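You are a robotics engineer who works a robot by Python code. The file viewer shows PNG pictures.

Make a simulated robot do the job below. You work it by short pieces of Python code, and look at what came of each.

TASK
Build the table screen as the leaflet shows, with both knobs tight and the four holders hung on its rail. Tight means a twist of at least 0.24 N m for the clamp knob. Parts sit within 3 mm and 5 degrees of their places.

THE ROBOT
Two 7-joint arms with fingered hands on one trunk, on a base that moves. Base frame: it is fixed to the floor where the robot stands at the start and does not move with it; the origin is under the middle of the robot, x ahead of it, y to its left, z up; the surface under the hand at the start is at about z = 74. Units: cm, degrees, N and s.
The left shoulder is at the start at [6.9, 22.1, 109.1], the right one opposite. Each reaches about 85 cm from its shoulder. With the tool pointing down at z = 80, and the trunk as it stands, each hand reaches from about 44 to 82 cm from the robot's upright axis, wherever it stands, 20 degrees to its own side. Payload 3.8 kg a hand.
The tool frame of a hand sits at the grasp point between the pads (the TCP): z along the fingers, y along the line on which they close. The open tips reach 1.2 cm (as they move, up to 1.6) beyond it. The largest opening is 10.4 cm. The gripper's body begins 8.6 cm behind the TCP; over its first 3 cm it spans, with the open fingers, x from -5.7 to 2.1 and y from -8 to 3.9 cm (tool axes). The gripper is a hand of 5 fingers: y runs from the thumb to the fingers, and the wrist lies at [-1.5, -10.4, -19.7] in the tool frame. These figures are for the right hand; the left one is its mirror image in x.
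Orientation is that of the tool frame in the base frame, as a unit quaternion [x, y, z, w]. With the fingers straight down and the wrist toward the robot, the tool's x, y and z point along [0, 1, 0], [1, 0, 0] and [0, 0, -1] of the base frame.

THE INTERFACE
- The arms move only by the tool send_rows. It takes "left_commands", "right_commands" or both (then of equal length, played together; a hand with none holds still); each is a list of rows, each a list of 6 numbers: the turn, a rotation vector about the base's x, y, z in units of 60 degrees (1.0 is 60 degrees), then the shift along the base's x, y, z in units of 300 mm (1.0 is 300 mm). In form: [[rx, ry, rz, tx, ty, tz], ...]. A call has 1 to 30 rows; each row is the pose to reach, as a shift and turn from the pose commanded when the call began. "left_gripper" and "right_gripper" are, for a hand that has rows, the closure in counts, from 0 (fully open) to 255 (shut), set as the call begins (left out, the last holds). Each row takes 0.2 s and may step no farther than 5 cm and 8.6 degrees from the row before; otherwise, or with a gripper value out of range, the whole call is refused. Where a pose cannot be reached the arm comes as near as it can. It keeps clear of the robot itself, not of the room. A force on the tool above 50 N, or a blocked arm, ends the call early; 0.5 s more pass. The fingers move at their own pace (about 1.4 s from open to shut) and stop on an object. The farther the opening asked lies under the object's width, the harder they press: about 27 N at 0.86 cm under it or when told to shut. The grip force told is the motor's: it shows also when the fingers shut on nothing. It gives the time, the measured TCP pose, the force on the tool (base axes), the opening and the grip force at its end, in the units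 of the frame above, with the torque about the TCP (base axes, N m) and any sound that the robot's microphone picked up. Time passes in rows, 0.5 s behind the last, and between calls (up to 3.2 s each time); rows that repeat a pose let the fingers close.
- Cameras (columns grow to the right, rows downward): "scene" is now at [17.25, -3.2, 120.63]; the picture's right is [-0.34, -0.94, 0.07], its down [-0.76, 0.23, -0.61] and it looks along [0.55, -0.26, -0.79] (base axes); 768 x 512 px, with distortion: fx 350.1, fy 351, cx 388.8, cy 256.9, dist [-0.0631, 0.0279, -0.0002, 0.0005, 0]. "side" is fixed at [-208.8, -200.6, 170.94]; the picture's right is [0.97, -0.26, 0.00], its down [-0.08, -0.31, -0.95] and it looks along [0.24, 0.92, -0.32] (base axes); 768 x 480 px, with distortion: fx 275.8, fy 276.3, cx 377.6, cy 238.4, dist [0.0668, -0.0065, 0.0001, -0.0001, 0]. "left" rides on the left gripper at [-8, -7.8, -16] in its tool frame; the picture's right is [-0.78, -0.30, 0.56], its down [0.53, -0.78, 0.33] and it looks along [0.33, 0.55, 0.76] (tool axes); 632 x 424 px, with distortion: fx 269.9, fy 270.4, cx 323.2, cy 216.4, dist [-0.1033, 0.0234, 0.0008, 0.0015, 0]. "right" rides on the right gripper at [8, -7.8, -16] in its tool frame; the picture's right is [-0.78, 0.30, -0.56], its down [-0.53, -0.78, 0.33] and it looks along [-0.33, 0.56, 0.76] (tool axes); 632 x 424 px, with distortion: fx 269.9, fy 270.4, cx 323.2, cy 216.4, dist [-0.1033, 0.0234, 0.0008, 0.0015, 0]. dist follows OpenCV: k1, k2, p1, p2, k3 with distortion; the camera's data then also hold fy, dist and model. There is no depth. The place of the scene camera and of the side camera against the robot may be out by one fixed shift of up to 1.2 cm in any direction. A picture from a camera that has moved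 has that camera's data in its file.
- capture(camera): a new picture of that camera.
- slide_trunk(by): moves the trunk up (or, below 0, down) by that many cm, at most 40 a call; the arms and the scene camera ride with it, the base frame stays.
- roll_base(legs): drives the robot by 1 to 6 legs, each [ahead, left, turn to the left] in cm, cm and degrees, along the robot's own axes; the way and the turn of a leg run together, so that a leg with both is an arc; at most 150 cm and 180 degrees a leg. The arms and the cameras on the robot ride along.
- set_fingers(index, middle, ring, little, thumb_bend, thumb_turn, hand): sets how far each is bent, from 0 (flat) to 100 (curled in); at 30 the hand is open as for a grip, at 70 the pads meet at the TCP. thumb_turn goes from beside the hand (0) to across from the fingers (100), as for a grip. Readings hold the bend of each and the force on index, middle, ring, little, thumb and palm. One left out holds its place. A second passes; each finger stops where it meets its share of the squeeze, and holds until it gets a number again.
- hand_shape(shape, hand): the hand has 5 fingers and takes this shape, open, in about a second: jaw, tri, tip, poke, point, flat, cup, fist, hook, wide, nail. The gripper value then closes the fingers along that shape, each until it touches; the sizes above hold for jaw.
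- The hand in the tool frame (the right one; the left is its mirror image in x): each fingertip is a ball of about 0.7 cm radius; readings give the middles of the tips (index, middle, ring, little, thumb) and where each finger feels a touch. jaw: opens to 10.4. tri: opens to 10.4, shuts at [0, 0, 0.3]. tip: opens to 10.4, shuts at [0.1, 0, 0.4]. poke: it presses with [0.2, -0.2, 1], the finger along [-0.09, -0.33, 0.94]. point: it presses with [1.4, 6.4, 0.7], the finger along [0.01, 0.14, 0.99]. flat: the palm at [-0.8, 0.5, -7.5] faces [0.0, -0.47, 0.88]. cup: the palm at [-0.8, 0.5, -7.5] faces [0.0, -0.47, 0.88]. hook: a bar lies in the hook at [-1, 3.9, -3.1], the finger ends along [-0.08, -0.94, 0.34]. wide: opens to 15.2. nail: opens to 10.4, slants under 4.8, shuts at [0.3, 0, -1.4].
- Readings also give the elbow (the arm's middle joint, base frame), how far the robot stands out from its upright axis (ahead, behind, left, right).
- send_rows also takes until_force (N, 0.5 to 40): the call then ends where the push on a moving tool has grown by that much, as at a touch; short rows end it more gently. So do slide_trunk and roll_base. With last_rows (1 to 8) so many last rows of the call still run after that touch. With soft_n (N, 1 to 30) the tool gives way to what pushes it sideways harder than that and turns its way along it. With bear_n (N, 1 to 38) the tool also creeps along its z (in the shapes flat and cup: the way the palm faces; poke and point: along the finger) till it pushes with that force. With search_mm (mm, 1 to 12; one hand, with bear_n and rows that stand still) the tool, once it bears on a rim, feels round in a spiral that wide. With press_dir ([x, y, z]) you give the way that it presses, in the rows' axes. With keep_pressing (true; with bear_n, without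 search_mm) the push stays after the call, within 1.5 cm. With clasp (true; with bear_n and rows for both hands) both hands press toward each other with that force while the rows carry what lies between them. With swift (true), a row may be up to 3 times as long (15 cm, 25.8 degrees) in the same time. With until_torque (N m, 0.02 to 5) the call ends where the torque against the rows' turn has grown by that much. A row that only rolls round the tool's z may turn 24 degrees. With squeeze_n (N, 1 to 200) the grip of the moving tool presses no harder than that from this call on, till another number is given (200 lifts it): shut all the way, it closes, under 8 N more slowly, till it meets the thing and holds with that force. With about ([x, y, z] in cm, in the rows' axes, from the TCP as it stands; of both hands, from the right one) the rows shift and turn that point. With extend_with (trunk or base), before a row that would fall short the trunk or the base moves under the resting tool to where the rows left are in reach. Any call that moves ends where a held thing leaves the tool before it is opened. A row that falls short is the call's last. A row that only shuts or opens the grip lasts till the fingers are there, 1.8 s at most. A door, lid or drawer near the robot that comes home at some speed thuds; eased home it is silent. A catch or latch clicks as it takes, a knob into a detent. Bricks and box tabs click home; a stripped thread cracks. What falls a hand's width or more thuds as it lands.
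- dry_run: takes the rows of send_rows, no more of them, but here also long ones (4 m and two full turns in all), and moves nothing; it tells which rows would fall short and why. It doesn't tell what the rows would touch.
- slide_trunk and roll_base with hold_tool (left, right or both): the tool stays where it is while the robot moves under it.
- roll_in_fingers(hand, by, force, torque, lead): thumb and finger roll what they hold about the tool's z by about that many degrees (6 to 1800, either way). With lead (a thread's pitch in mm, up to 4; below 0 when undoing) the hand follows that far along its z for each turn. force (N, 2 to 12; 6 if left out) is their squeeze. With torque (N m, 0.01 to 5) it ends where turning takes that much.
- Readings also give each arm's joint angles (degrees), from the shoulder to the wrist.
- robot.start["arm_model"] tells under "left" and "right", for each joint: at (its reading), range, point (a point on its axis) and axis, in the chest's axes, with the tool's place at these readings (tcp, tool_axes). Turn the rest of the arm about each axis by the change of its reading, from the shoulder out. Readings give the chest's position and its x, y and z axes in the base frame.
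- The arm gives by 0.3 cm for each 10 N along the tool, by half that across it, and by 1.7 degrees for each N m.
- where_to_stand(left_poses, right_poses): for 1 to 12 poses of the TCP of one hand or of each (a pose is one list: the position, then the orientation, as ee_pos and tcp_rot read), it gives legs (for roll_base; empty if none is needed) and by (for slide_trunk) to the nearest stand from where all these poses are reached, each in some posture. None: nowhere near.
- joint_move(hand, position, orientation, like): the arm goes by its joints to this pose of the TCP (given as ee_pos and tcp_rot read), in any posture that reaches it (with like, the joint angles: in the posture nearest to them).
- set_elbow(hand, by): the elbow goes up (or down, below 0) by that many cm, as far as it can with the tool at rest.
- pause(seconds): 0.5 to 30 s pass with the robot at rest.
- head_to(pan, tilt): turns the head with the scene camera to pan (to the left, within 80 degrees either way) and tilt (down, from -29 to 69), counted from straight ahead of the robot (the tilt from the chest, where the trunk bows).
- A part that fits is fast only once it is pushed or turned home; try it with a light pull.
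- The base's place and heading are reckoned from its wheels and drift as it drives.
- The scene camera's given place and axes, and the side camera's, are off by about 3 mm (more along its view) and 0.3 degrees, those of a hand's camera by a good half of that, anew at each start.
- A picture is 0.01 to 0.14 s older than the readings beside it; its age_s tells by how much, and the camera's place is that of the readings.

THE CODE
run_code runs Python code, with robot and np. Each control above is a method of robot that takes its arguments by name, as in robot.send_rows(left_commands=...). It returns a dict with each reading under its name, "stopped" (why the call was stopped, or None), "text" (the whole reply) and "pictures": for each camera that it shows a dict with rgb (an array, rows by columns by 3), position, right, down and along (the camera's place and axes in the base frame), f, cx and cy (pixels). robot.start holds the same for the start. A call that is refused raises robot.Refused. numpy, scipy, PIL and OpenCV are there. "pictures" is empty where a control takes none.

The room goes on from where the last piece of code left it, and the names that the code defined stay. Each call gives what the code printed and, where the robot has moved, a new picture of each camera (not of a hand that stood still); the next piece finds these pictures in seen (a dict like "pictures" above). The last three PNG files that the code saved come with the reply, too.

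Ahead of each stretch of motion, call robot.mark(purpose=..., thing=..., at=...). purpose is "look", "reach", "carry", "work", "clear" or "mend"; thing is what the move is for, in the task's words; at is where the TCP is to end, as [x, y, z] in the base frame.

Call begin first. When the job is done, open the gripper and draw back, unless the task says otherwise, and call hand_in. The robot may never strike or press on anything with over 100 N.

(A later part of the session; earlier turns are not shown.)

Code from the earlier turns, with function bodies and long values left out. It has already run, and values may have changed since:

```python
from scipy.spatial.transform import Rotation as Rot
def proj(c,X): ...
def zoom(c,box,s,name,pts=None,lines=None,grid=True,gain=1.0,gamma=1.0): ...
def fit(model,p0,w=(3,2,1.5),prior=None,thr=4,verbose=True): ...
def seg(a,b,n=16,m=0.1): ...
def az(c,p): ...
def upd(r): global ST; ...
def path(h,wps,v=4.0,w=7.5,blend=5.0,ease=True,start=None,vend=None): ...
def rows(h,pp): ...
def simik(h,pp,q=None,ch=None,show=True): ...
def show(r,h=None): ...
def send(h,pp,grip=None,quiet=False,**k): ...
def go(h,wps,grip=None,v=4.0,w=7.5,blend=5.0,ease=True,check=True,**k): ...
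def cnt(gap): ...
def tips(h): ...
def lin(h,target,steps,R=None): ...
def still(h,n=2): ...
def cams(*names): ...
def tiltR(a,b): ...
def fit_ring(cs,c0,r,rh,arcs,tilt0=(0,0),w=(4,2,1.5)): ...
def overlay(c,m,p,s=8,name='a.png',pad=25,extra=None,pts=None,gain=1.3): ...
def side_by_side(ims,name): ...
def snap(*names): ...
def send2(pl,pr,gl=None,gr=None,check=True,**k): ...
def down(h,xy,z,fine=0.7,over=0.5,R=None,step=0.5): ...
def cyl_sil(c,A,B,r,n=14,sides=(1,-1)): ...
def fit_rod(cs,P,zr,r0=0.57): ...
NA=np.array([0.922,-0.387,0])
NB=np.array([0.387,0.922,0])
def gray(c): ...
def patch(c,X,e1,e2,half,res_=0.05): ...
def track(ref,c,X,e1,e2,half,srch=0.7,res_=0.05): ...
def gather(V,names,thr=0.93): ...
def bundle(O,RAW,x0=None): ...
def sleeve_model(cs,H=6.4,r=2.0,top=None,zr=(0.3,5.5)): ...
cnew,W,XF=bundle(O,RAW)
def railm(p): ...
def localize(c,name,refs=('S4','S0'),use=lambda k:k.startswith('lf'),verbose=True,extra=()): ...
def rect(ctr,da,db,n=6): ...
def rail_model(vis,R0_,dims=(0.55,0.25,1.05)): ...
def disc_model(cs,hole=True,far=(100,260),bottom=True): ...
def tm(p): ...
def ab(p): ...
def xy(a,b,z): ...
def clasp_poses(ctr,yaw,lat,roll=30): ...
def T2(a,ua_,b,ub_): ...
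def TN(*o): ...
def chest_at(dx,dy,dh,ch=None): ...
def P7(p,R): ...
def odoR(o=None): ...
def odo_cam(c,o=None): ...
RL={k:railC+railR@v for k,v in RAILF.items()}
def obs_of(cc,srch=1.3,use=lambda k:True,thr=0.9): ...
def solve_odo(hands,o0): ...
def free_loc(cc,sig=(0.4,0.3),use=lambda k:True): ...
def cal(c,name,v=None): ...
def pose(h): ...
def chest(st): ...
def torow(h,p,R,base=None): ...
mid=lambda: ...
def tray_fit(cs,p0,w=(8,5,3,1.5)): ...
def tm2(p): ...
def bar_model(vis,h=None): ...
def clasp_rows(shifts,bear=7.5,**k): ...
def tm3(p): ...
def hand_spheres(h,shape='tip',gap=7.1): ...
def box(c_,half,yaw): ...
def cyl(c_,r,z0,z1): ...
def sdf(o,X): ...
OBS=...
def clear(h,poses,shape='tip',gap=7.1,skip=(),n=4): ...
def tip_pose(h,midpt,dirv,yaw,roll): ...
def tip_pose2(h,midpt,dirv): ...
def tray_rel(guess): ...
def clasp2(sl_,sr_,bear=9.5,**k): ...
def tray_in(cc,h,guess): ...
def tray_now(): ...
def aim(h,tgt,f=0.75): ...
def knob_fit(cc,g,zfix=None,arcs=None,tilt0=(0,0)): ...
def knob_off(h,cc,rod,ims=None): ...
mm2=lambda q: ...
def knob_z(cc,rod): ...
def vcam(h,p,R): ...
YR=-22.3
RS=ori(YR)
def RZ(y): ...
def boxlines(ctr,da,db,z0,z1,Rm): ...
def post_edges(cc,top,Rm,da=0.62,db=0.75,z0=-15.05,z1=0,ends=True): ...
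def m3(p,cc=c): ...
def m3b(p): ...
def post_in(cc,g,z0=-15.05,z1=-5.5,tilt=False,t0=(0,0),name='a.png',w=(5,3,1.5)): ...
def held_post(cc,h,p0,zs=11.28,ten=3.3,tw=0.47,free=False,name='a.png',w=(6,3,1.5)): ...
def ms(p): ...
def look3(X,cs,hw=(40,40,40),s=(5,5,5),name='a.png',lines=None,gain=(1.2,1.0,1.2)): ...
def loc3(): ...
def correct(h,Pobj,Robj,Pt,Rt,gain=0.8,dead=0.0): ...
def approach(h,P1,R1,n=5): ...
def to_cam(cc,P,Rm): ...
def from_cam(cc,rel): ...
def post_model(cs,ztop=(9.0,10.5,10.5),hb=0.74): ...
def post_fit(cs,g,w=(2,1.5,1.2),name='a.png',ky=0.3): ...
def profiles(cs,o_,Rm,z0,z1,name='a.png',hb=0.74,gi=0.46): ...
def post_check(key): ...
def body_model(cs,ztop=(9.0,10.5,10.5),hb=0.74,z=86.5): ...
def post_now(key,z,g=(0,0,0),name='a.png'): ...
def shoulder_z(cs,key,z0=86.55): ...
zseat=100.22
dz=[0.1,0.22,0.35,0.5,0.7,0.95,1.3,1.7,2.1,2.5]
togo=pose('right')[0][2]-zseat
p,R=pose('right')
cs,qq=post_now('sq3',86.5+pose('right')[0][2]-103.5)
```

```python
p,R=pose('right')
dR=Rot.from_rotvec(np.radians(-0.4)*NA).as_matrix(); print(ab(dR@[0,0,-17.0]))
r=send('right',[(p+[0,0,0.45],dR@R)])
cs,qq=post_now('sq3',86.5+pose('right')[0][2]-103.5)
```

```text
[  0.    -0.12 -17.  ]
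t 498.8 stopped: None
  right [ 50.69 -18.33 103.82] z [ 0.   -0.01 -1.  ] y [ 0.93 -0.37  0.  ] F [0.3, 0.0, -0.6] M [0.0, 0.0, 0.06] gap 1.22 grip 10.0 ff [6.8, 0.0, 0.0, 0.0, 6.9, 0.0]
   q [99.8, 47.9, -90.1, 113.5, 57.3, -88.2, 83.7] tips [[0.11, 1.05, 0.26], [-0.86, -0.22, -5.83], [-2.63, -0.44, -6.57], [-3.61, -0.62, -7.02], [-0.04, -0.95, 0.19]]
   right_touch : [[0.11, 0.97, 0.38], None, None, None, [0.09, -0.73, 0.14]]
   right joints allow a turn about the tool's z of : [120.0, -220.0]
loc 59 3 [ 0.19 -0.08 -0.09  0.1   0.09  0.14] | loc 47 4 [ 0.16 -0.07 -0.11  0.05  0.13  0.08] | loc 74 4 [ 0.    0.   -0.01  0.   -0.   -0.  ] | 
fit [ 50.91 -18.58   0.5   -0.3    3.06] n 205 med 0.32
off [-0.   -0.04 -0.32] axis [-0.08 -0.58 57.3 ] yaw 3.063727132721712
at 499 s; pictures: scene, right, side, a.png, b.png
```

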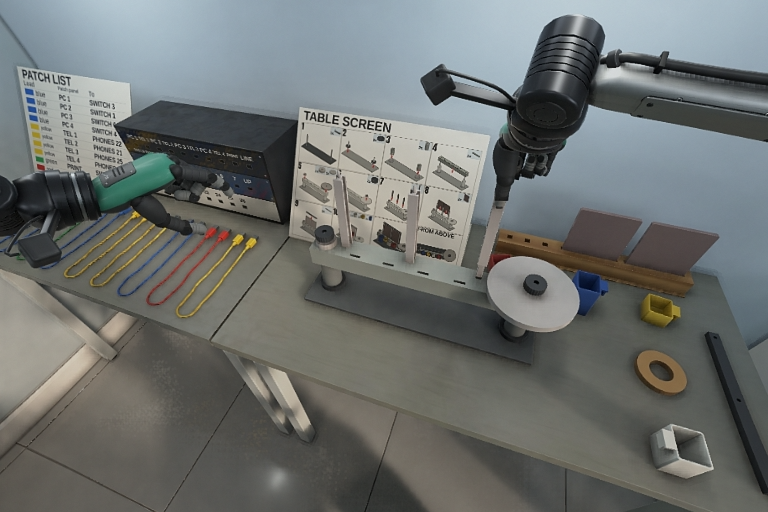

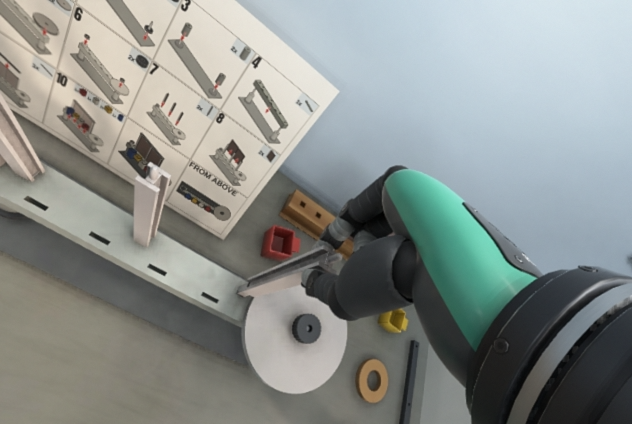

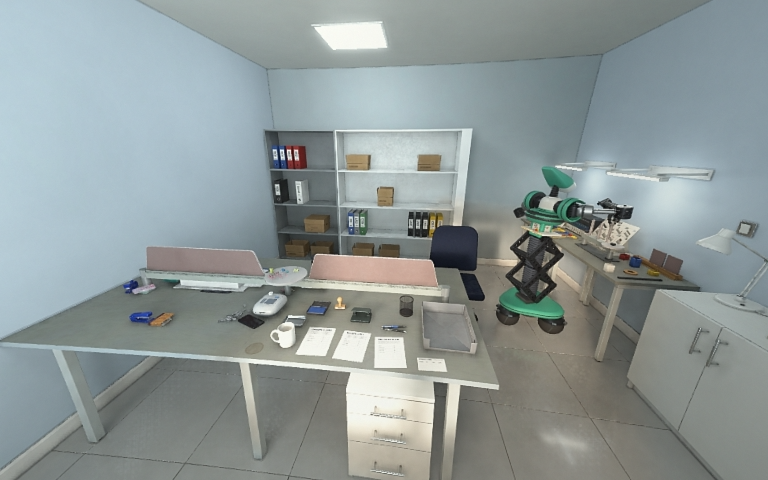

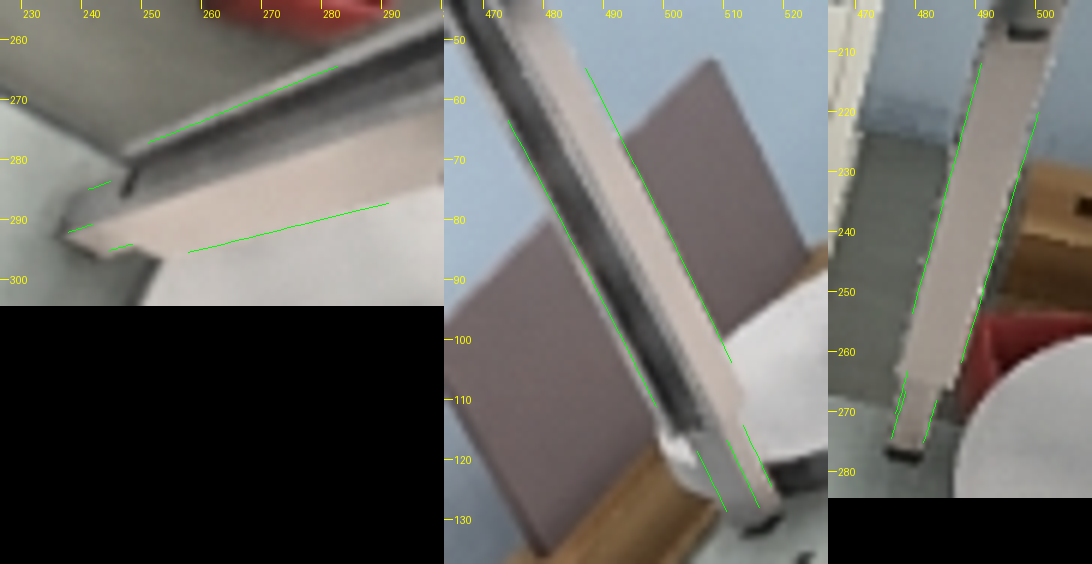

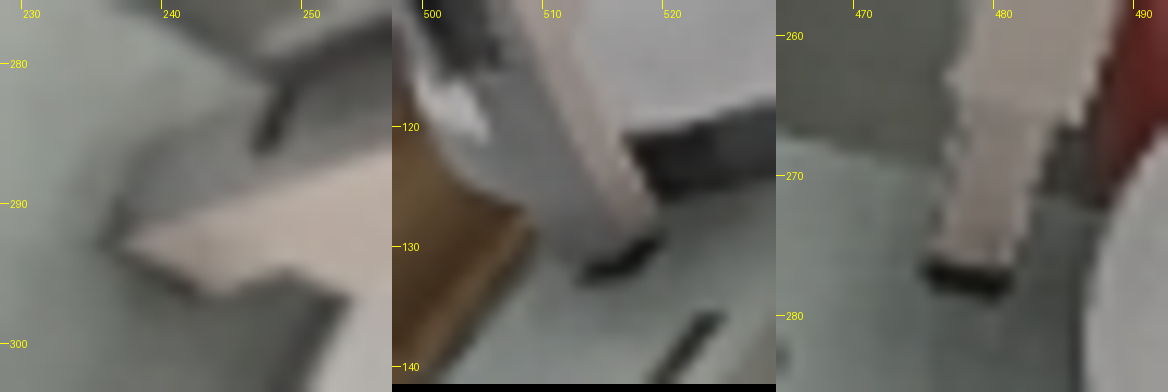

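```python
robot.mark(purpose='carry',thing='post',at=[50.65,-18.4,100.22])
p,R=pose('right')
dz=[0.12,0.25,0.38,0.52,0.7,0.95,1.3,1.7,2.1,2.5]
r=send('right',[(p-0.05*NA-0.06*NB-[0,0,z],R) for z in dz],until_force=3)
togo=pose('right')[0][2]-zseat; print('left to go',togo)
if togo<2.6:
    robot.mark(purpose='work',thing='post',at=[float(p[0]),float(p[1]),float(zseat)])
    p,R=pose('right')
    r=send('right',[(p-[0,0,z],R) for z in np.arange(0.15,togo+1.5,0.25)],until_force=15,squeeze_n=17)
    print('left to go',pose('right')[0][2]-zseat)
    cs=loc3(); look3(RL['sq3']+[0,0,1.5],cs,hw=(22,25,22),s=(9,8,9),gain=(1,0.9,1),lines=None)
    look3(RL['sq3']+[0,0,1.5],cs,hw=(22,25,22),s=(9,8,9),gain=(1,0.9,1),name='b.png',lines=boxlines(RL['sq3'],0.74,0.74,0,5,RZ(YR)))
else: cs,qq=post_now('sq3',86.5)
```

```text
t 501.3 stopped: None
  right [ 50.57 -18.46 101.6 ] z [ 0.   -0.01 -1.  ] y [ 0.93 -0.38  0.  ] F [0.2, -0.2, -0.7] M [0.01, -0.01, 0.03] gap 1.24 grip 10.1 ff [6.4, 0.1, 0.1, 0.0, 6.4, 0.0]
   q [97.2, 48.2, -91.3, 113.9, 54.4, -86.5, 85.0] tips [[0.11, 1.05, 0.26], [-0.86, -0.22, -5.83], [-2.63, -0.44, -6.57], [-3.61, -0.62, -7.02], [0.11, -0.98, 0.19]]
   right_touch : [[0.05, 0.98, 0.32], None, None, None, [0.06, -0.75, 0.2]]
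   right joints allow a turn about the tool's z of : [110.0, -220.0]
left to go 1.3799999999999955
t 504.2 stopped: stopped in row 11 (right hand): the force on the tool changed by as much as was asked; the commanded pose now lies on the row's line, as far along as the tool got
  right [ 50.61 -18.46  99.93] z [ 0.01 -0.01 -1.  ] y [ 0.93 -0.37  0.01] F [1.8, 1.3, 3.1] M [-0.02, -0.04, 0.06] gap 0.93 grip 16.8 ff [14.9, 0.0, 0.1, 0.0, 14.3, 0.0]
   q [95.1, 48.5, -91.7, 114.1, 52.1, -85.1, 85.7] tips [[0.11, 1.05, 0.26], [-0.86, -0.22, -5.83], [-2.63, -0.44, -6.57], [-3.61, -0.62, -7.02], [0.2, -1.07, 0.2]]
   right_touch : [[0.14, 0.85, 0.29], None, None, None, [0.19, -0.8, 0.2]]
   right joints allow a turn about the tool's z of : [110.0, -220.0]
   stopped in row 11 (right hand) : the force on the tool changed by as much as was asked; the commanded pose now lies on the row's line, as far along as the tool got
left to go -0.28999999999999204
loc 47 3 [ 0.19 -0.1  -0.1   0.09  0.05 -0.04] | loc 46 3 [ 0.18 -0.09 -0.04  0.08  0.23  0.1 ] | loc 72 4 [ 0.06 -0.03  0.02  0.02  0.05  0.01] |
at 504 s; pictures: scene, right, side, a.png, b.png
```

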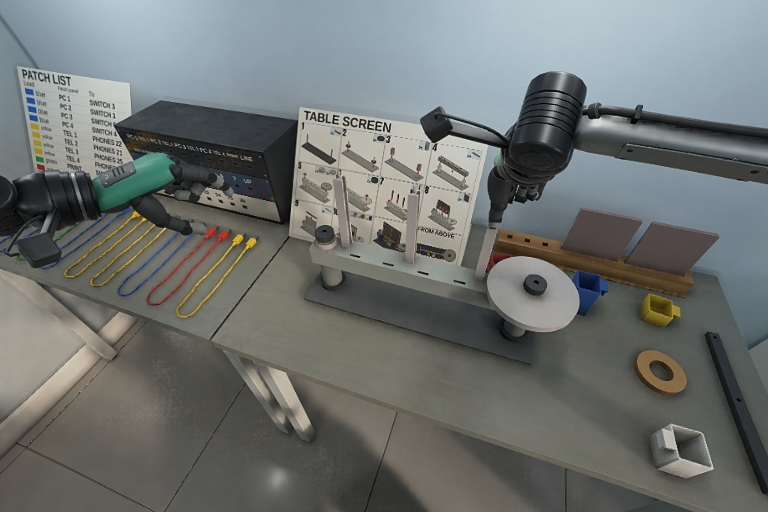

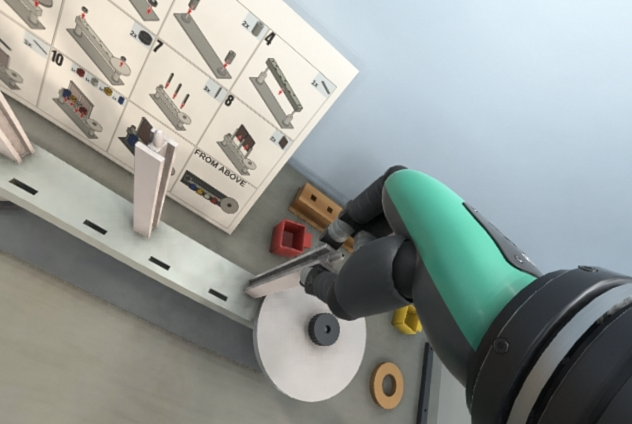

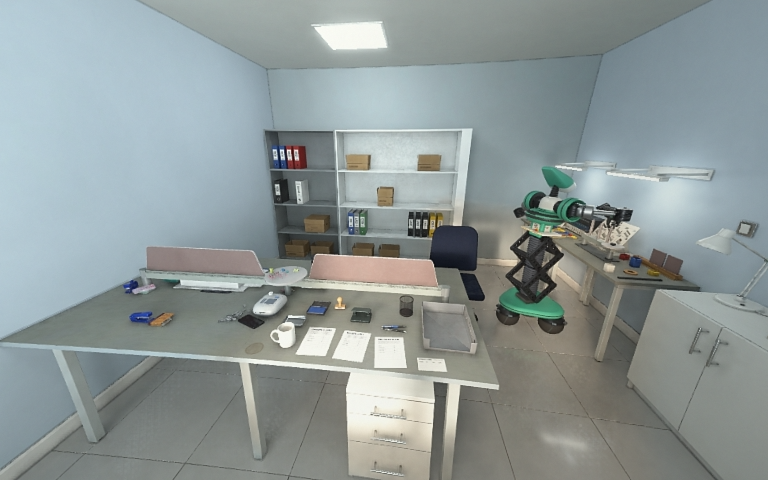

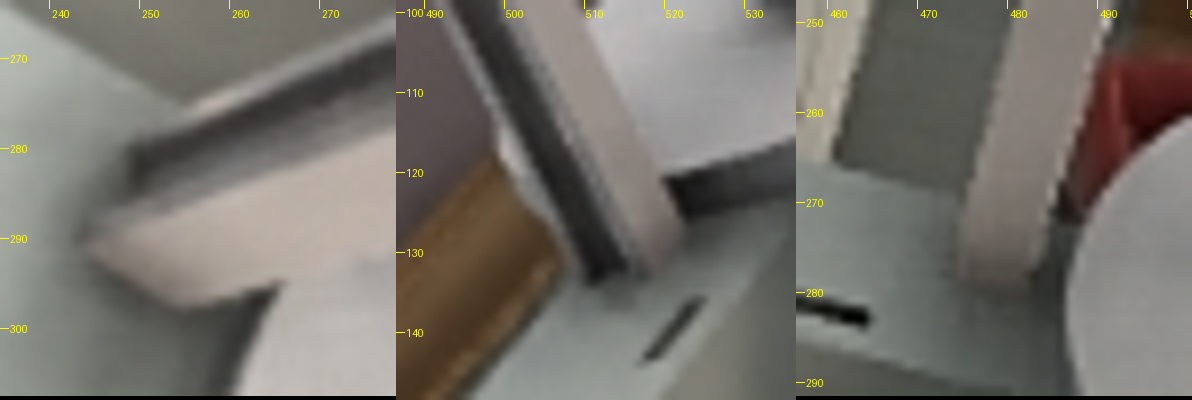

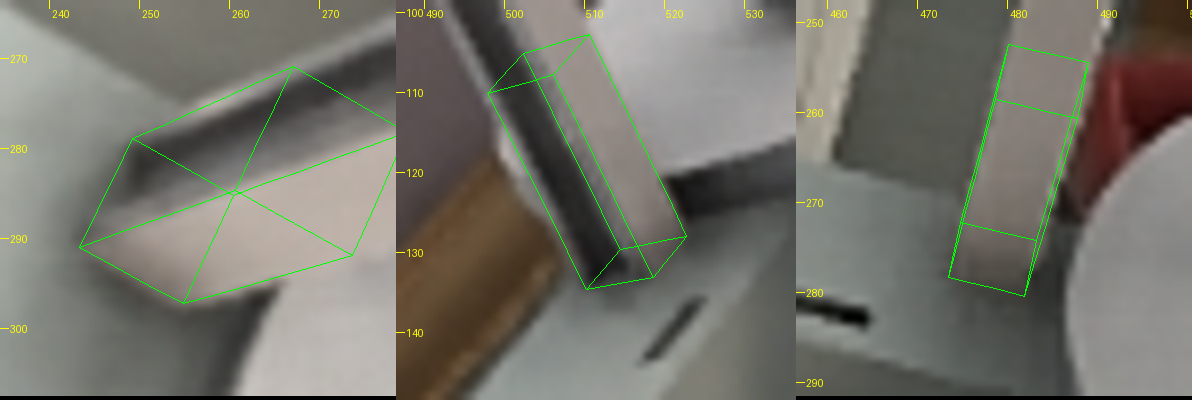

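```python
robot.mark(purpose='clear',thing='post',at=[50.6,-18.45,106])
p,R=pose('right')
r=send('right',[(p,R),(p+[0,0,0.2],R),(p+[0,0,1.2],R),(p+[0,0,3],R),(p+[0,0,5],R),(p+[0,0,6.2],R)],grip=cnt(4.4))
assert r['stopped'] is None
OBS['P3']=box(RL['sq3']+[0,0,8.15],[0.76,0.78,8.15],YR)
r=robot.hand_shape(shape='tri',hand='right'); upd(r)
cs=loc3(); W['post3_top']=cs
robot.mark(purpose='reach',thing='panel',at=[float(v) for v in xy(76.7,-20,87.0)])
GA=np.array(xy(76.7,-20.0,89.25))
pp=path('right',[(xy(62,-6,106),RS),(GA+[-1.5,1,9],RS),(GA+[0,0,5],RS),(GA+[0,0,2.6],RS)],v=4,blend=5)
print(clear('right',pp[7:],shape='tri',gap=4,n=3),clear('right',pp[:7],shape='tri',gap=10,n=2))
r=send('right',pp,grip=cnt(4))
c,l,sc=snap('right','left','scene')
zoom(c,(190,190,430,400),5,'a.png',lines=[proj(c,e) for e in boxlines(GA,0.33,5.9,-11.45,0,RZ(YR))],gain=1.3)
```

```text
t 506.8 stopped: None
  right [ 50.7  -18.4  105.91] z [-0.   -0.01 -1.  ] y [ 0.93 -0.37  0.  ] F [-0.9, 0.1, 0.1] M [0.03, -0.03, -0.05] gap 4.49 grip 0.0 ff [0.1, 0.0, 0.1, 0.0, 0.1, 0.0]
   q [99.5, 47.6, -86.3, 112.5, 58.7, -90.7, 81.6] tips [[0.08, 2.91, 0.41], [-0.86, -0.23, -4.81], [-2.49, -0.68, -5.63], [-3.56, -0.79, -6.28], [0.0, -3.01, 0.26]]
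   right joints allow a turn about the tool's z of : [120.0, -210.0]
loc 63 3 [ 0.04 -0.16 -0.04 -0.02  0.03  0.12] | loc 47 4 [ 0.1  -0.12 -0.11  0.06  0.1   0.15] | loc 74 4 [-0.    0.04 -0.04 -0.02 -0.02 -0.02] | 
[('panA', (2.4, 19)), ('wall', (2.8, 13)), ('panB', (6.6, 19))] [('P3', (3.5, 40)), ('wall', (7.1, 16))]
t 511.4 stopped: None
  right [ 62.61 -48.18  91.89] z [-0.   -0.01 -1.  ] y [ 0.92 -0.38  0.  ] F [-0.1, -0.1, 0.9] M [0.0, -0.05, -0.01] gap 4.02 grip 0.1 ff [0.0, 0.1, 0.0, 0.1, 0.0, 0.1]
   q [85.3, 53.4, -90.1, 61.3, 67.3, -48.7, 36.5] tips [[0.79, 2.71, 0.42], [-0.87, 2.7, 0.37], [-2.49, -0.68, -5.63], [-3.56, -0.79, -6.28], [0.02, -2.82, 0.28]]
   right joints allow a turn about the tool's z of : [70.0, -50.0]
at 511 s; pictures: scene, right, side, a.png
```

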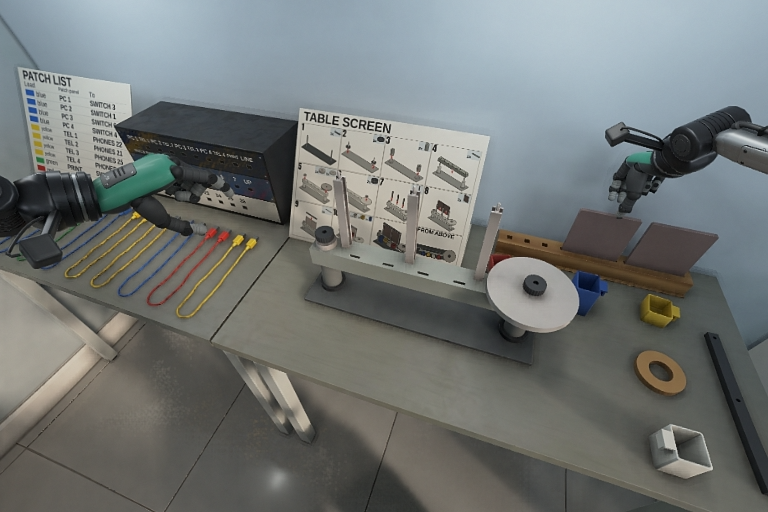

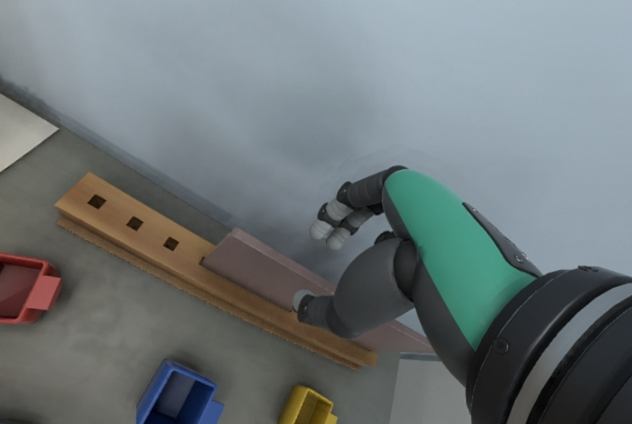

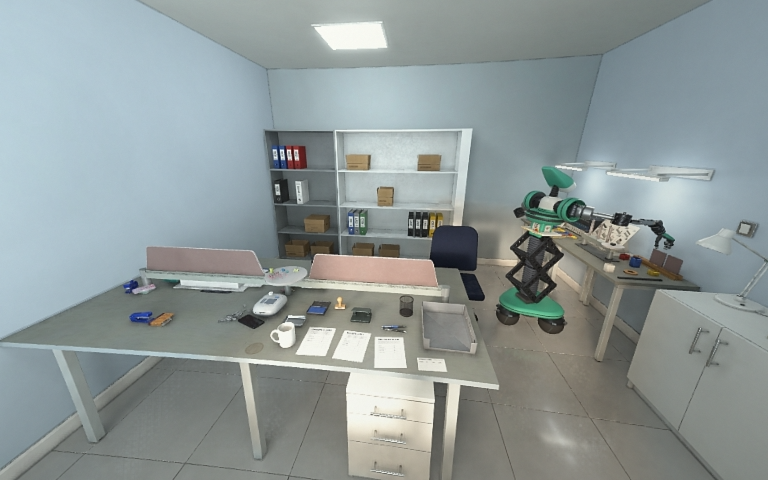

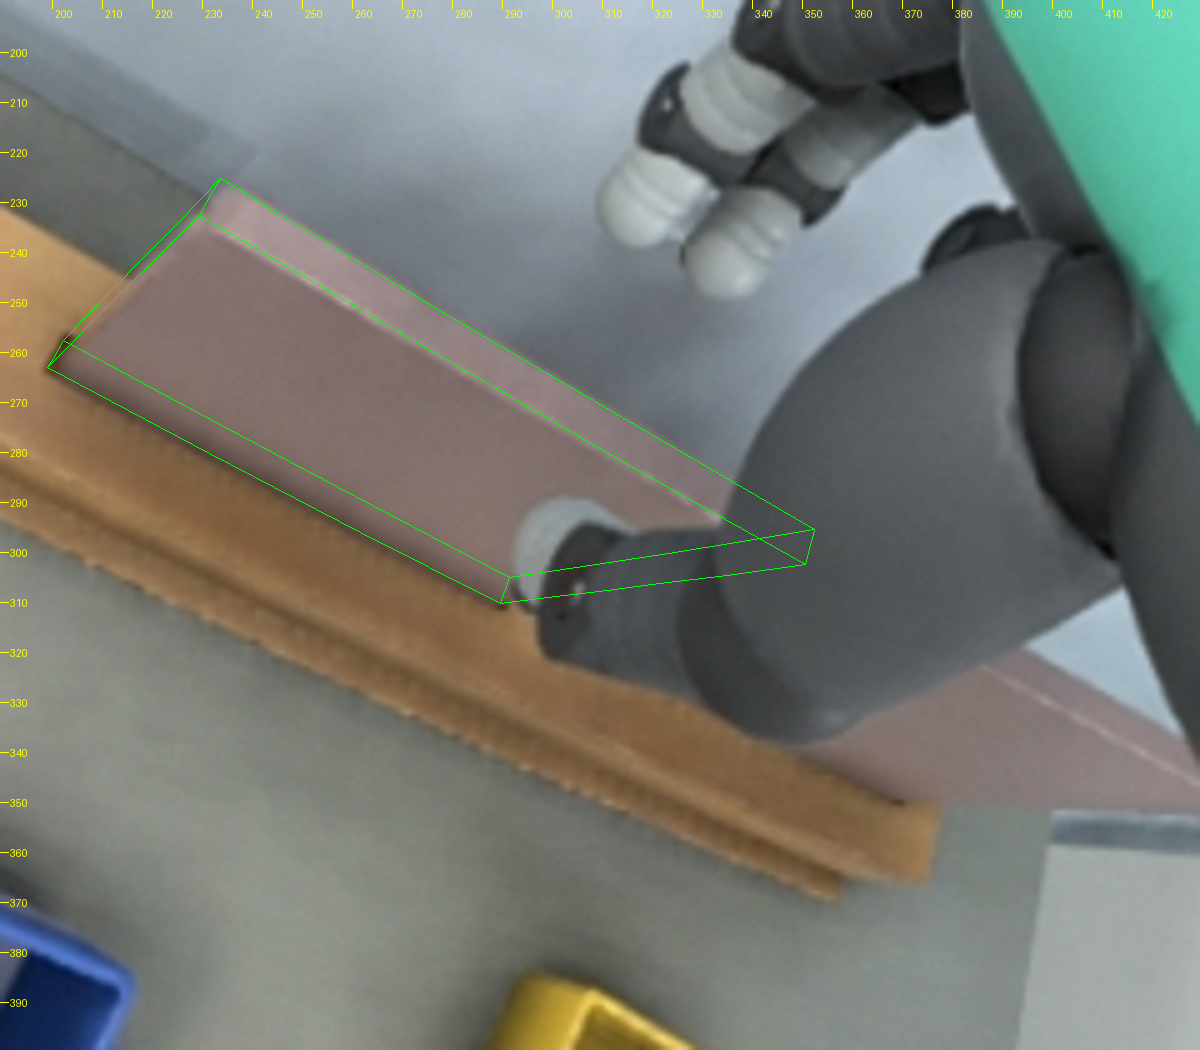

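```python
sc2,xs=free_loc(sc)
def pan_rack(cc,p,hw=5.85,th=0.33):
    T=lambda a_,b_,z_:np.array(xy(p[0],p[1],0))+RZ(YR)@[a_,b_,0]+[0,0,z_]
    return T
def mA(p):
    T=pan_rack(c,p); L=[(c,seg(T(.33,5,p[3]),T(.33,-3,p[3]),20,0)),(c,seg(T(-.33,p[2],78.3),T(-.33,p[2],88.5),20,0))]
    T=pan_rack(c,[p[0]+p[4]*0,p[1]+p[5]]); L+=[(sc2,seg(T(.33,5,p[3]),T(.33,0,p[3]),10,0)),(sc2,seg(T(.33,p[2],79),T(.33,p[2],88.5),20,0)),(sc2,seg(T(-.33,-p[2],79),T(-.33,-p[2],88.5),20,0))]
    return L
qa=fit(mA,[76.7,-20.1,5.85,89.25,0,0],w=(2.5,1.5),thr=2,prior=lambda q:[q[4],q[5]*1]); print(qa)
overlay(sc2,mA,qa,name='b.png',pad=10)
tg=np.array(xy(qa[0]-0.05,qa[1],87.05)); aP=aim('right',tg,0.75)
r=send('right',path('right',[([*aP,90.3],RS),([*aP,87.05],RS)],v=1.5,blend=0.8),grip=cnt(3))
print(ab(pose('right')[0]))
if r['stopped'] is None and abs(ab(pose('right')[0])[0]-qa[0])<0.35:
    r=send('right',still('right',1),grip=255,squeeze_n=16)
    robot.mark(purpose='carry',thing='panel',at=[57.9,-1.35,99.1])
    p,R=pose('right'); G0=(p.copy(),R.copy())
    r=send('right',[(p+[0,0,z],R) for z in(0.25,0.7,1.3,2.0,2.8,3.6,4.4,5.1,5.6)])
    c,l,sc=snap('right','left','scene')
    u_,v_=proj(sc,pose('right')[0]+[0,0,-6])[0].astype(int); zoom(sc,(u_-70,v_-50,u_+70,v_+50),7,'a.png',gain=1.3)
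```

```text
free_loc 74 [-0.02  0.02 -0.02 -0.   -0.03 -0.01] 0.07
fit [ 77.04 -20.04   5.86  88.54   0.    -0.14] n 91 med 0.14
[ 77.04 -20.04   5.86  88.54   0.    -0.14]
t 512.9 stopped: None
  right [ 63.28 -48.23  87.13] z [ 0.  0. -1.] y [ 0.93 -0.37 -0.  ] F [-0.1, 1.0, 0.2] M [0.0, -0.03, -0.02] gap 3.02 grip 0.1 ff [0.0, 0.1, 0.0, 0.1, 0.1, 0.0]
   q [80.1, 49.0, -89.4, 53.8, 68.4, -42.9, 34.0] tips [[0.85, 2.19, 0.41], [-0.99, 2.17, 0.42], [-2.49, -0.68, -5.63], [-3.56, -0.79, -6.28], [-0.03, -2.29, 0.3]]
   right joints allow a turn about the tool's z of : [60.0, -40.0]
[ 77.01 -19.98  87.13]
t 514.8 stopped: None
  right [ 63.25 -48.27  87.19] z [-0.  0. -1.] y [ 0.93 -0.37 -0.  ] F [-0.1, -0.2, 0.9] M [-0.06, -0.02, -0.04] gap 0.27 grip 15.5 ff [6.8, 7.8, 0.0, 0.0, 14.5, 0.1]
   q [80.0, 49.2, -89.4, 54.1, 68.1, -42.8, 34.3] tips [[0.87, 0.75, 0.34], [-0.75, 0.58, 0.39], [-2.42, -0.73, -6.16], [-3.6, -0.82, -6.73], [0.05, -1.14, 0.22]]
   left_mean force : [0.0, -0.12, -0.05]
   right_mean force : [0.01, 0.07, 0.19]
   right_touch : [[0.88, 0.23, 0.42], [-0.75, 0.28, 0.34], None, None, [-0.02, -0.58, 0.3]]
   right joints allow a turn about the tool's z of : [60.0, -40.0]
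t 517.1 stopped: None
  right [ 63.23 -48.14  92.64] z [ 0.  0. -1.] y [ 0.93 -0.37 -0.  ] F [0.4, 0.5, 0.0] M [0.0, -0.01, 0.02] gap 0.3 grip 16.1 ff [7.1, 7.8, 0.0, 0.1, 15.1, 0.0]
   q [84.6, 52.3, -87.1, 59.4, 67.7, -49.7, 33.9] tips [[0.87, 0.75, 0.34], [-0.75, 0.58, 0.39], [-2.52, -0.38, -6.49], [-3.76, -0.49, -7.09], [0.09, -1.1, 0.19]]
   right_touch : [[1.0, 0.21, 0.28], [-0.65, 0.19, 0.42], None, None, [0.08, -0.72, 0.18]]
   right joints allow a turn about the tool's z of : [60.0, -50.0]
at 517 s; pictures: scene, right, side, b.png, a.png
```

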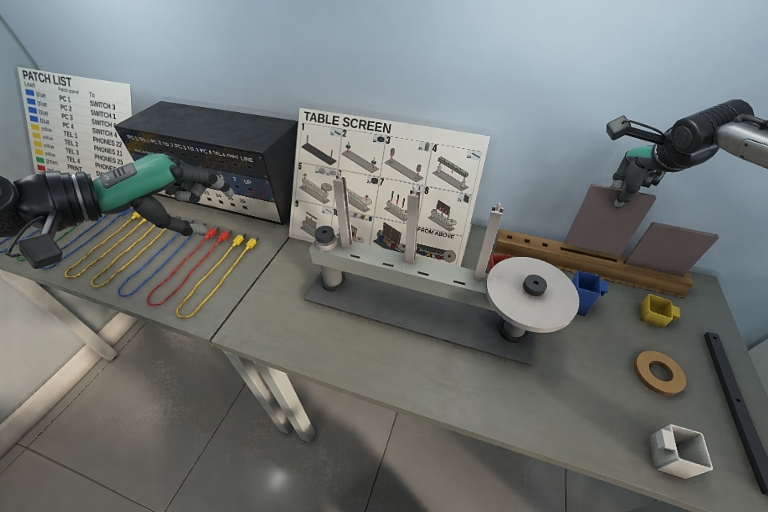

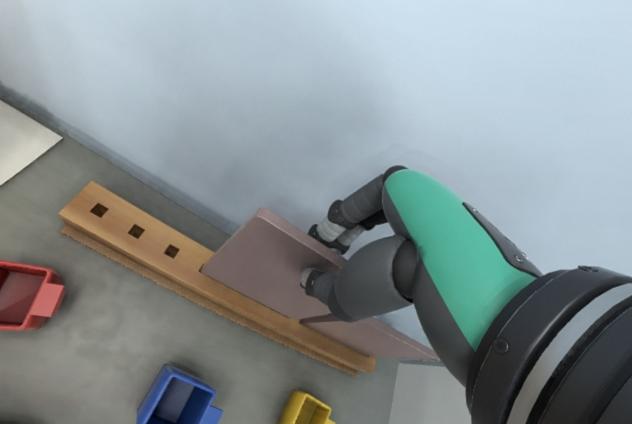

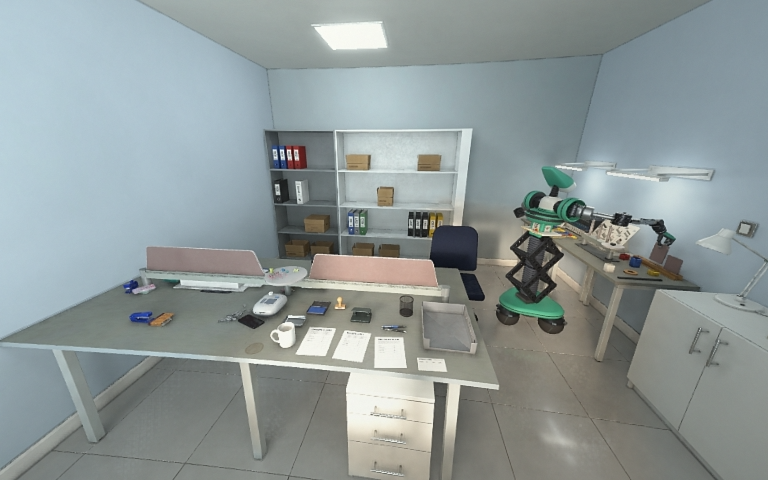

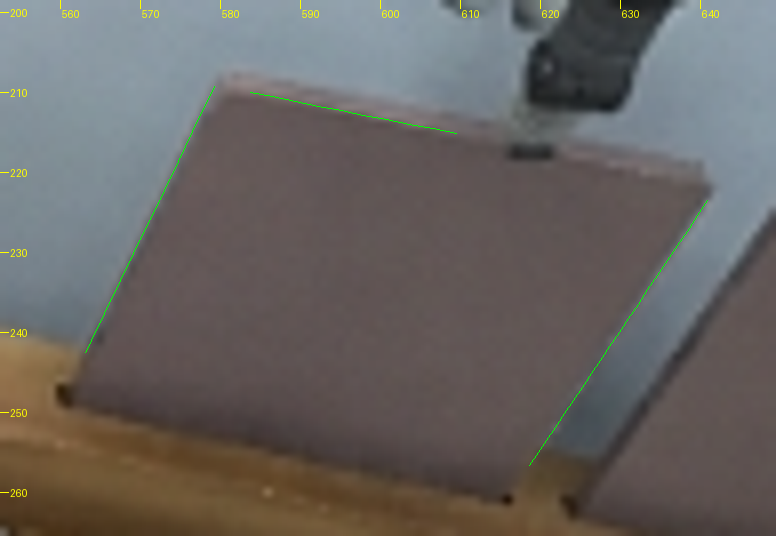

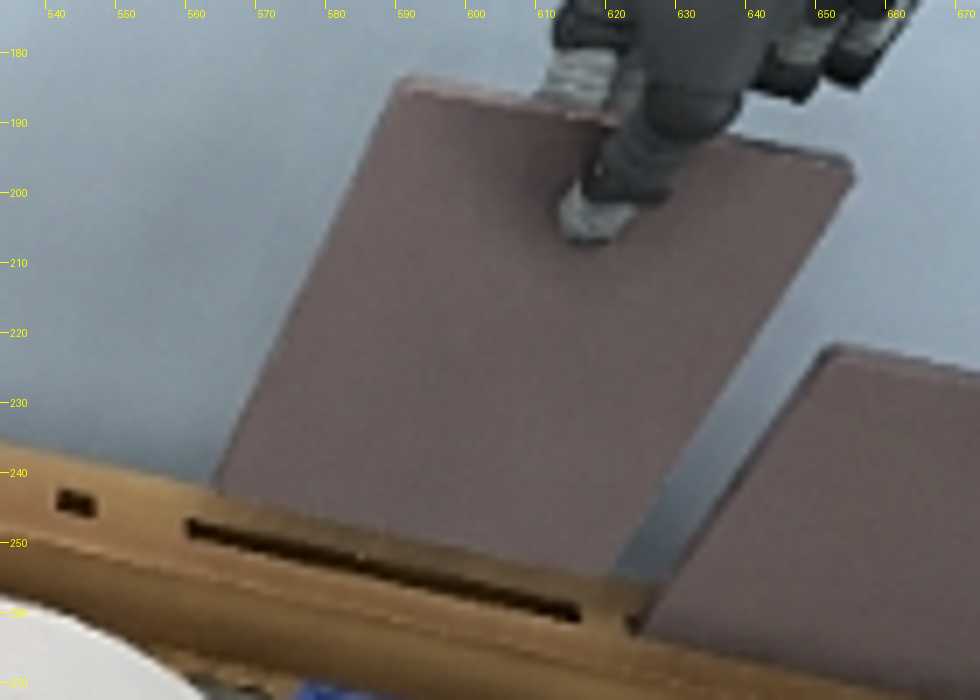

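```python
OBS.pop('panA')
B1=(RL['sq1']+RL['sq2'])/2; B2=(RL['sq2']+RL['sq3'])/2
tS=np.r_[B1[:2]+0.15*NA[:2],116.2]
pp=path('right',[(xy(74,-18,107),RS),(xy(62,0,118.5),RS),(tS+[0,0,2.6],RS),(tS,RS)],v=3.4,blend=6)
def panel_pts(p_,R_): return np.array([p_+R_@[x_,0,z_] for x_ in np.linspace(-5.9,5.9,13) for z_ in(12.7,6,0)])
E=np.vstack([panel_pts(*e) for e in pp]); print(len(pp),sorted([(round(float(sdf(o_,E).min()),1),k) for k,o_ in OBS.items()])[:4])
d=robot.dry_run(right_commands=rows('right',pp)); print(d['text'][:300]); simik('right',pp)
if 'every row is in reach' in d['text']:
    r=send('right',pp)
    cs=loc3()
    look3(B1+[0,0,18],cs,hw=(90,75,60),s=(2.6,3,3.8),gain=(1.1,1,1.1))
```

```text
21 [(0.7, 'P1'), (0.7, 'P2'), (1.9, 'panB'), (3.3, 'rack')]
every row is in reach
right fingertips at the last pose, as now bent (base frame): [[59.2, -1.1, 115.9], [58.6, -2.5, 115.9], [56.9, -3.8, 122.8], [56.4, -4.9, 123.4], [57.3, -1.1, 116.1]]
right q [110.   9. -84.  72.  65. -96.  78.] elbow [ 30. -25. 128.] err 0.01 0.0 worst 0.02
t 521.7 stopped: None
  right [ 58.32  -1.5  116.25] z [ 0.  0. -1.] y [ 0.92 -0.38  0.  ] F [0.2, 0.2, 0.3] M [0.02, 0.0, 0.0] gap 0.29 grip 16.4 ff [7.7, 6.8, 0.1, 0.0, 14.5, 0.0]
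   q [111.8, 8.6, -86.0, 71.0, 66.9, -95.0, 78.0] tips [[0.87, 0.75, 0.34], [-0.95, 0.57, 0.4], [-2.52, -0.38, -6.49], [-3.76, -0.49, -7.09], [-0.02, -1.13, 0.27]]
   right_touch : [[0.9, 0.21, 0.4], [-1.0, 0.14, 0.4], None, None, [0.04, -0.6, 0.28]]
   right joints allow a turn about the tool's z of : [50.0, -120.0]
loc 62 4 [ 0.02 -0.02  0.16  0.02 -0.01  0.09] | loc 47 4 [ 0.12 -0.1  -0.09  0.08  0.13  0.13] | loc 58 4 [ 0.02  0.03 -0.03 -0.02  0.    0.  ] |
at 522 s; pictures: scene, right, side, a.png
```

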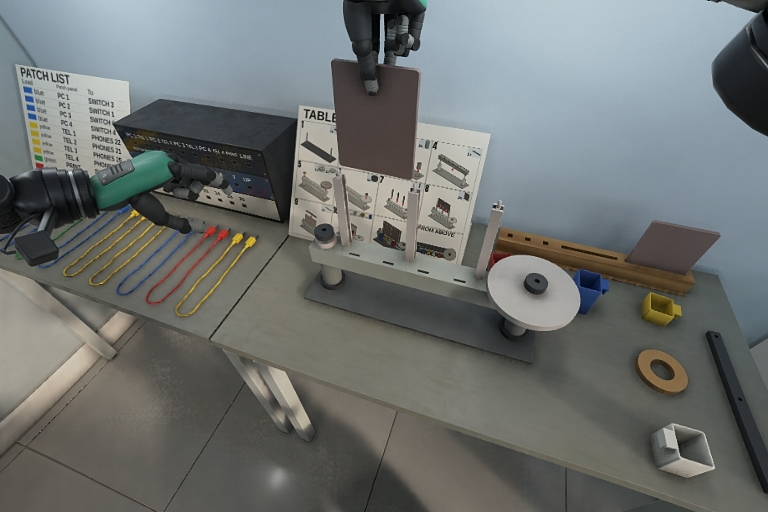

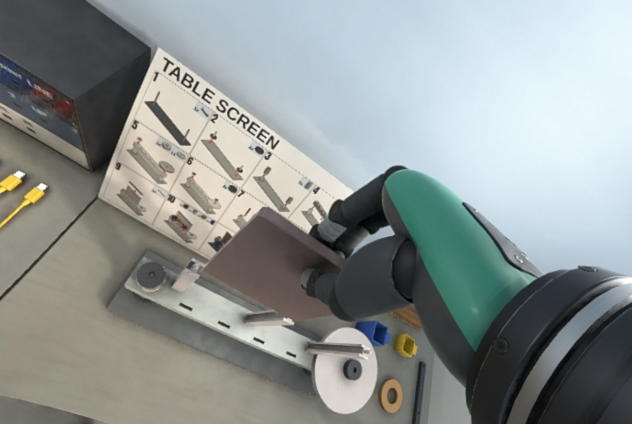

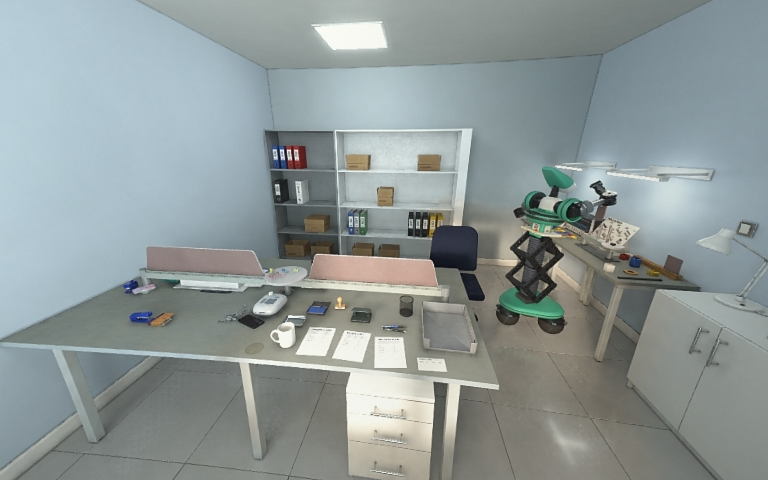

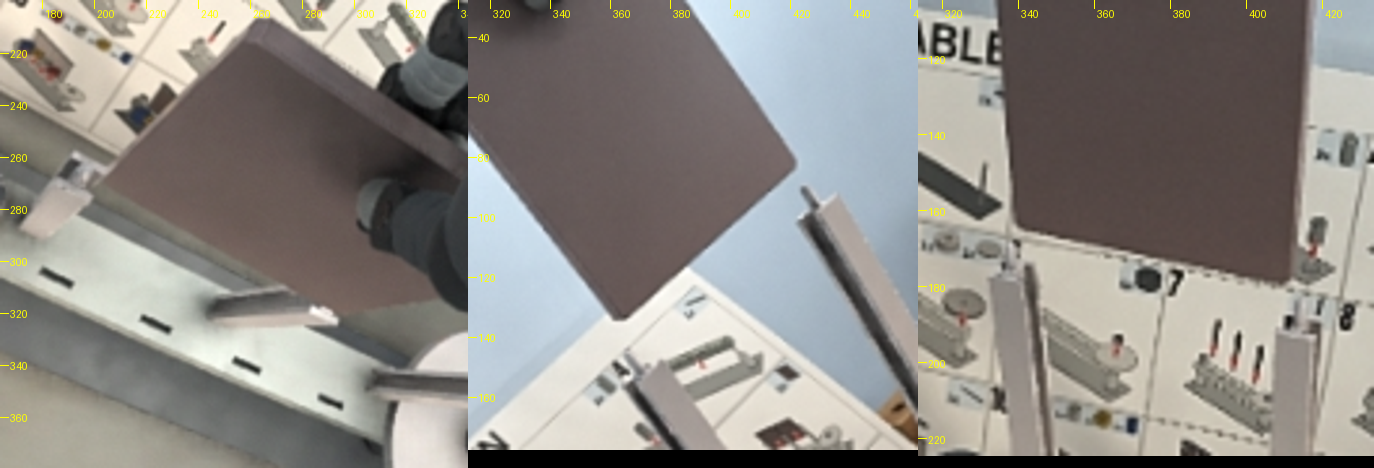

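```python
def box_sil(cc,o_,Rm,lo,hi,n=16,m=0.1,keep=None):
    lo=np.array(lo,float);hi=np.array(hi,float); v=Rm.T@(cc['position']-o_); L=[]
    vis=lambda ax,s:(v[ax]>hi[ax]) if s else (v[ax]<lo[ax])
    for ax in range(3):
        i,j=[k for k in range(3) if k!=ax]
        for si in(0,1):
            for sj in(0,1):
                if (keep is None and vis(i,si)!=vis(j,sj)) or (keep is not None and (ax,si,sj) in keep):
                    A=np.zeros(3);A[i]=(lo,hi)[si][i];A[j]=(lo,hi)[sj][j];B=A.copy();A[ax]=lo[ax];B[ax]=hi[ax]
                    L.append(((ax,si,sj),seg(o_+Rm@A,o_+Rm@B,n if hi[ax]-lo[ax]>3 else 4,m)))
    return L
def inimg(cc,X):
    uv=proj(cc,X); h,w=cc['rgb'].shape[:2]; return (uv[:,0]>4)&(uv[:,0]<w-5)&(uv[:,1]>4)&(uv[:,1]<h-5)
PAN=[5.85,0.33,14.7]
def panel_fit(cs,g,free=False,w=(5,3,1.5),name='a.png',zmin=None):
    def frame(p): return np.array(p[:3]),tiltR(p[3],p[4])@RZ(YR+p[5])
    p0=np.r_[g,PAN]; o_,Rm=frame(p0); sel=[]
    for k,cc in enumerate(cs):
        for key,X in box_sil(cc,o_,Rm,[-p0[7],-p0[6],0],[p0[7],p0[6],p0[8]],n=24,m=0.06):
            if key[0]==0: continue
            ok=inimg(cc,X); Q=(X-o_)@Rm
            if key[0]==1 and key[2]==1: ok&=Q[:,1]>2.0 if k else Q[:,1]>2.5
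            if k==0 and key[0]==2 and key[2]==0: ok&=Q[:,2]<2.5
            if zmin is not None: ok&=X[:,2]>zmin
            if ok.sum()>=3: sel.append((cc,key,ok))
    def m(p):
        o_,Rm=frame(p); return [(cc,box_sil(cc,o_,Rm,[-p[7],-p[6],0],[p[7],p[6],p[8]],n=24,m=0.06,keep=[key])[0][1][ok]) for cc,key,ok in sel]
    k_=1 if free else 100
    q=fit(m,p0,w=w,thr=3,prior=lambda q:[(q[6]-PAN[0])*k_,(q[7]-PAN[1])*k_*5,(q[8]-PAN[2])*k_])
    if name: side_by_side([overlay(cc,m,q,s=3.3,name=None,pad=8,gain=1.1) for cc in cs],name)
    o_,Rm=frame(q); print('bottom L',ab(o_+Rm[:,1]*q[6]),'R',ab(o_-Rm[:,1]*q[6]),'up',ab(Rm[:,2])*57.3,'yaw',q[5]); return q,o_,Rm
def post_top(cs,key,hb=0.72,name=None):
    def m(p):
        o_=np.r_[p[:2],101.45]; Rm=RZ(YR); L=[]
        for cc in cs:
            L+=post_edges(cc,o_,Rm,p[2],p[2],-5,-0.3)
        return L
    q=fit(m,[*RL[key][:2],hb],w=(2,1.5,1.2),thr=2,verbose=False,prior=lambda q:[(q[2]-hb)*20]); print(key,'top',ab(np.r_[q[:2],101.45]),'base',ab(RL[key]),q[2]); 
    if name: side_by_side([overlay(cc,m,q,s=7,name=None,pad=10,gain=1.1) for cc in cs],name)
    return np.r_[q[:2],101.45]
g=np.r_[pose('right')[0]+[0,0,-12.7]-0.2*NA,0,0,0]
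q,o_,Rm=panel_fit(cs,g,free=True)
T1=post_top(cs[1:],'sq1',name='b.png'); T2=post_top(cs[1:],'sq2',name='c.png'); T3=post_top(cs[1:],'sq3')
for kk in('post2_top','post3_top'):
    print(kk); post_top(W[kk],'sq1'); post_top(W[kk],'sq2')
post_top(W['post3_top'],'sq3')
```

```text
fit [ 57.73  -1.29 103.65   1.21   2.53  -2.11   5.73   0.42  14.79] n 202 med 0.21
bottom L [ 53.89  26.88 103.66] R [ 53.56  15.43 103.65] up [ 2.8  -0.13 57.23] yaw -2.10543569215005
sq1 top [ 53.78  27.51 101.45] base [53.85 27.42 86.5 ] 0.7231506540123182
sq2 top [ 53.93  15.02 101.45] base [54.02 14.95 86.5 ] 0.7194452432196234
sq3 top [ 54.02   2.55 101.45] base [54.13  2.53 86.5 ] 0.7029416278387527
post2_top
sq1 top [ 53.84  27.51 101.45] base [53.85 27.42 86.5 ] 0.7220849044480763
sq2 top [ 53.86  15.   101.45] base [54.02 14.95 86.5 ] 0.7126909069912861
post3_top
sq1 top [ 53.73  27.53 101.45] base [53.85 27.42 86.5 ] 0.7195666584036648
sq2 top [ 53.93  15.03 101.45] base [54.02 14.95 86.5 ] 0.717698161326991
sq3 top [ 54.09   2.43 101.45] base [54.13  2.53 86.5 ] 0.7016864865801538
at 522 s; pictures: a.png, b.png, c.png
```

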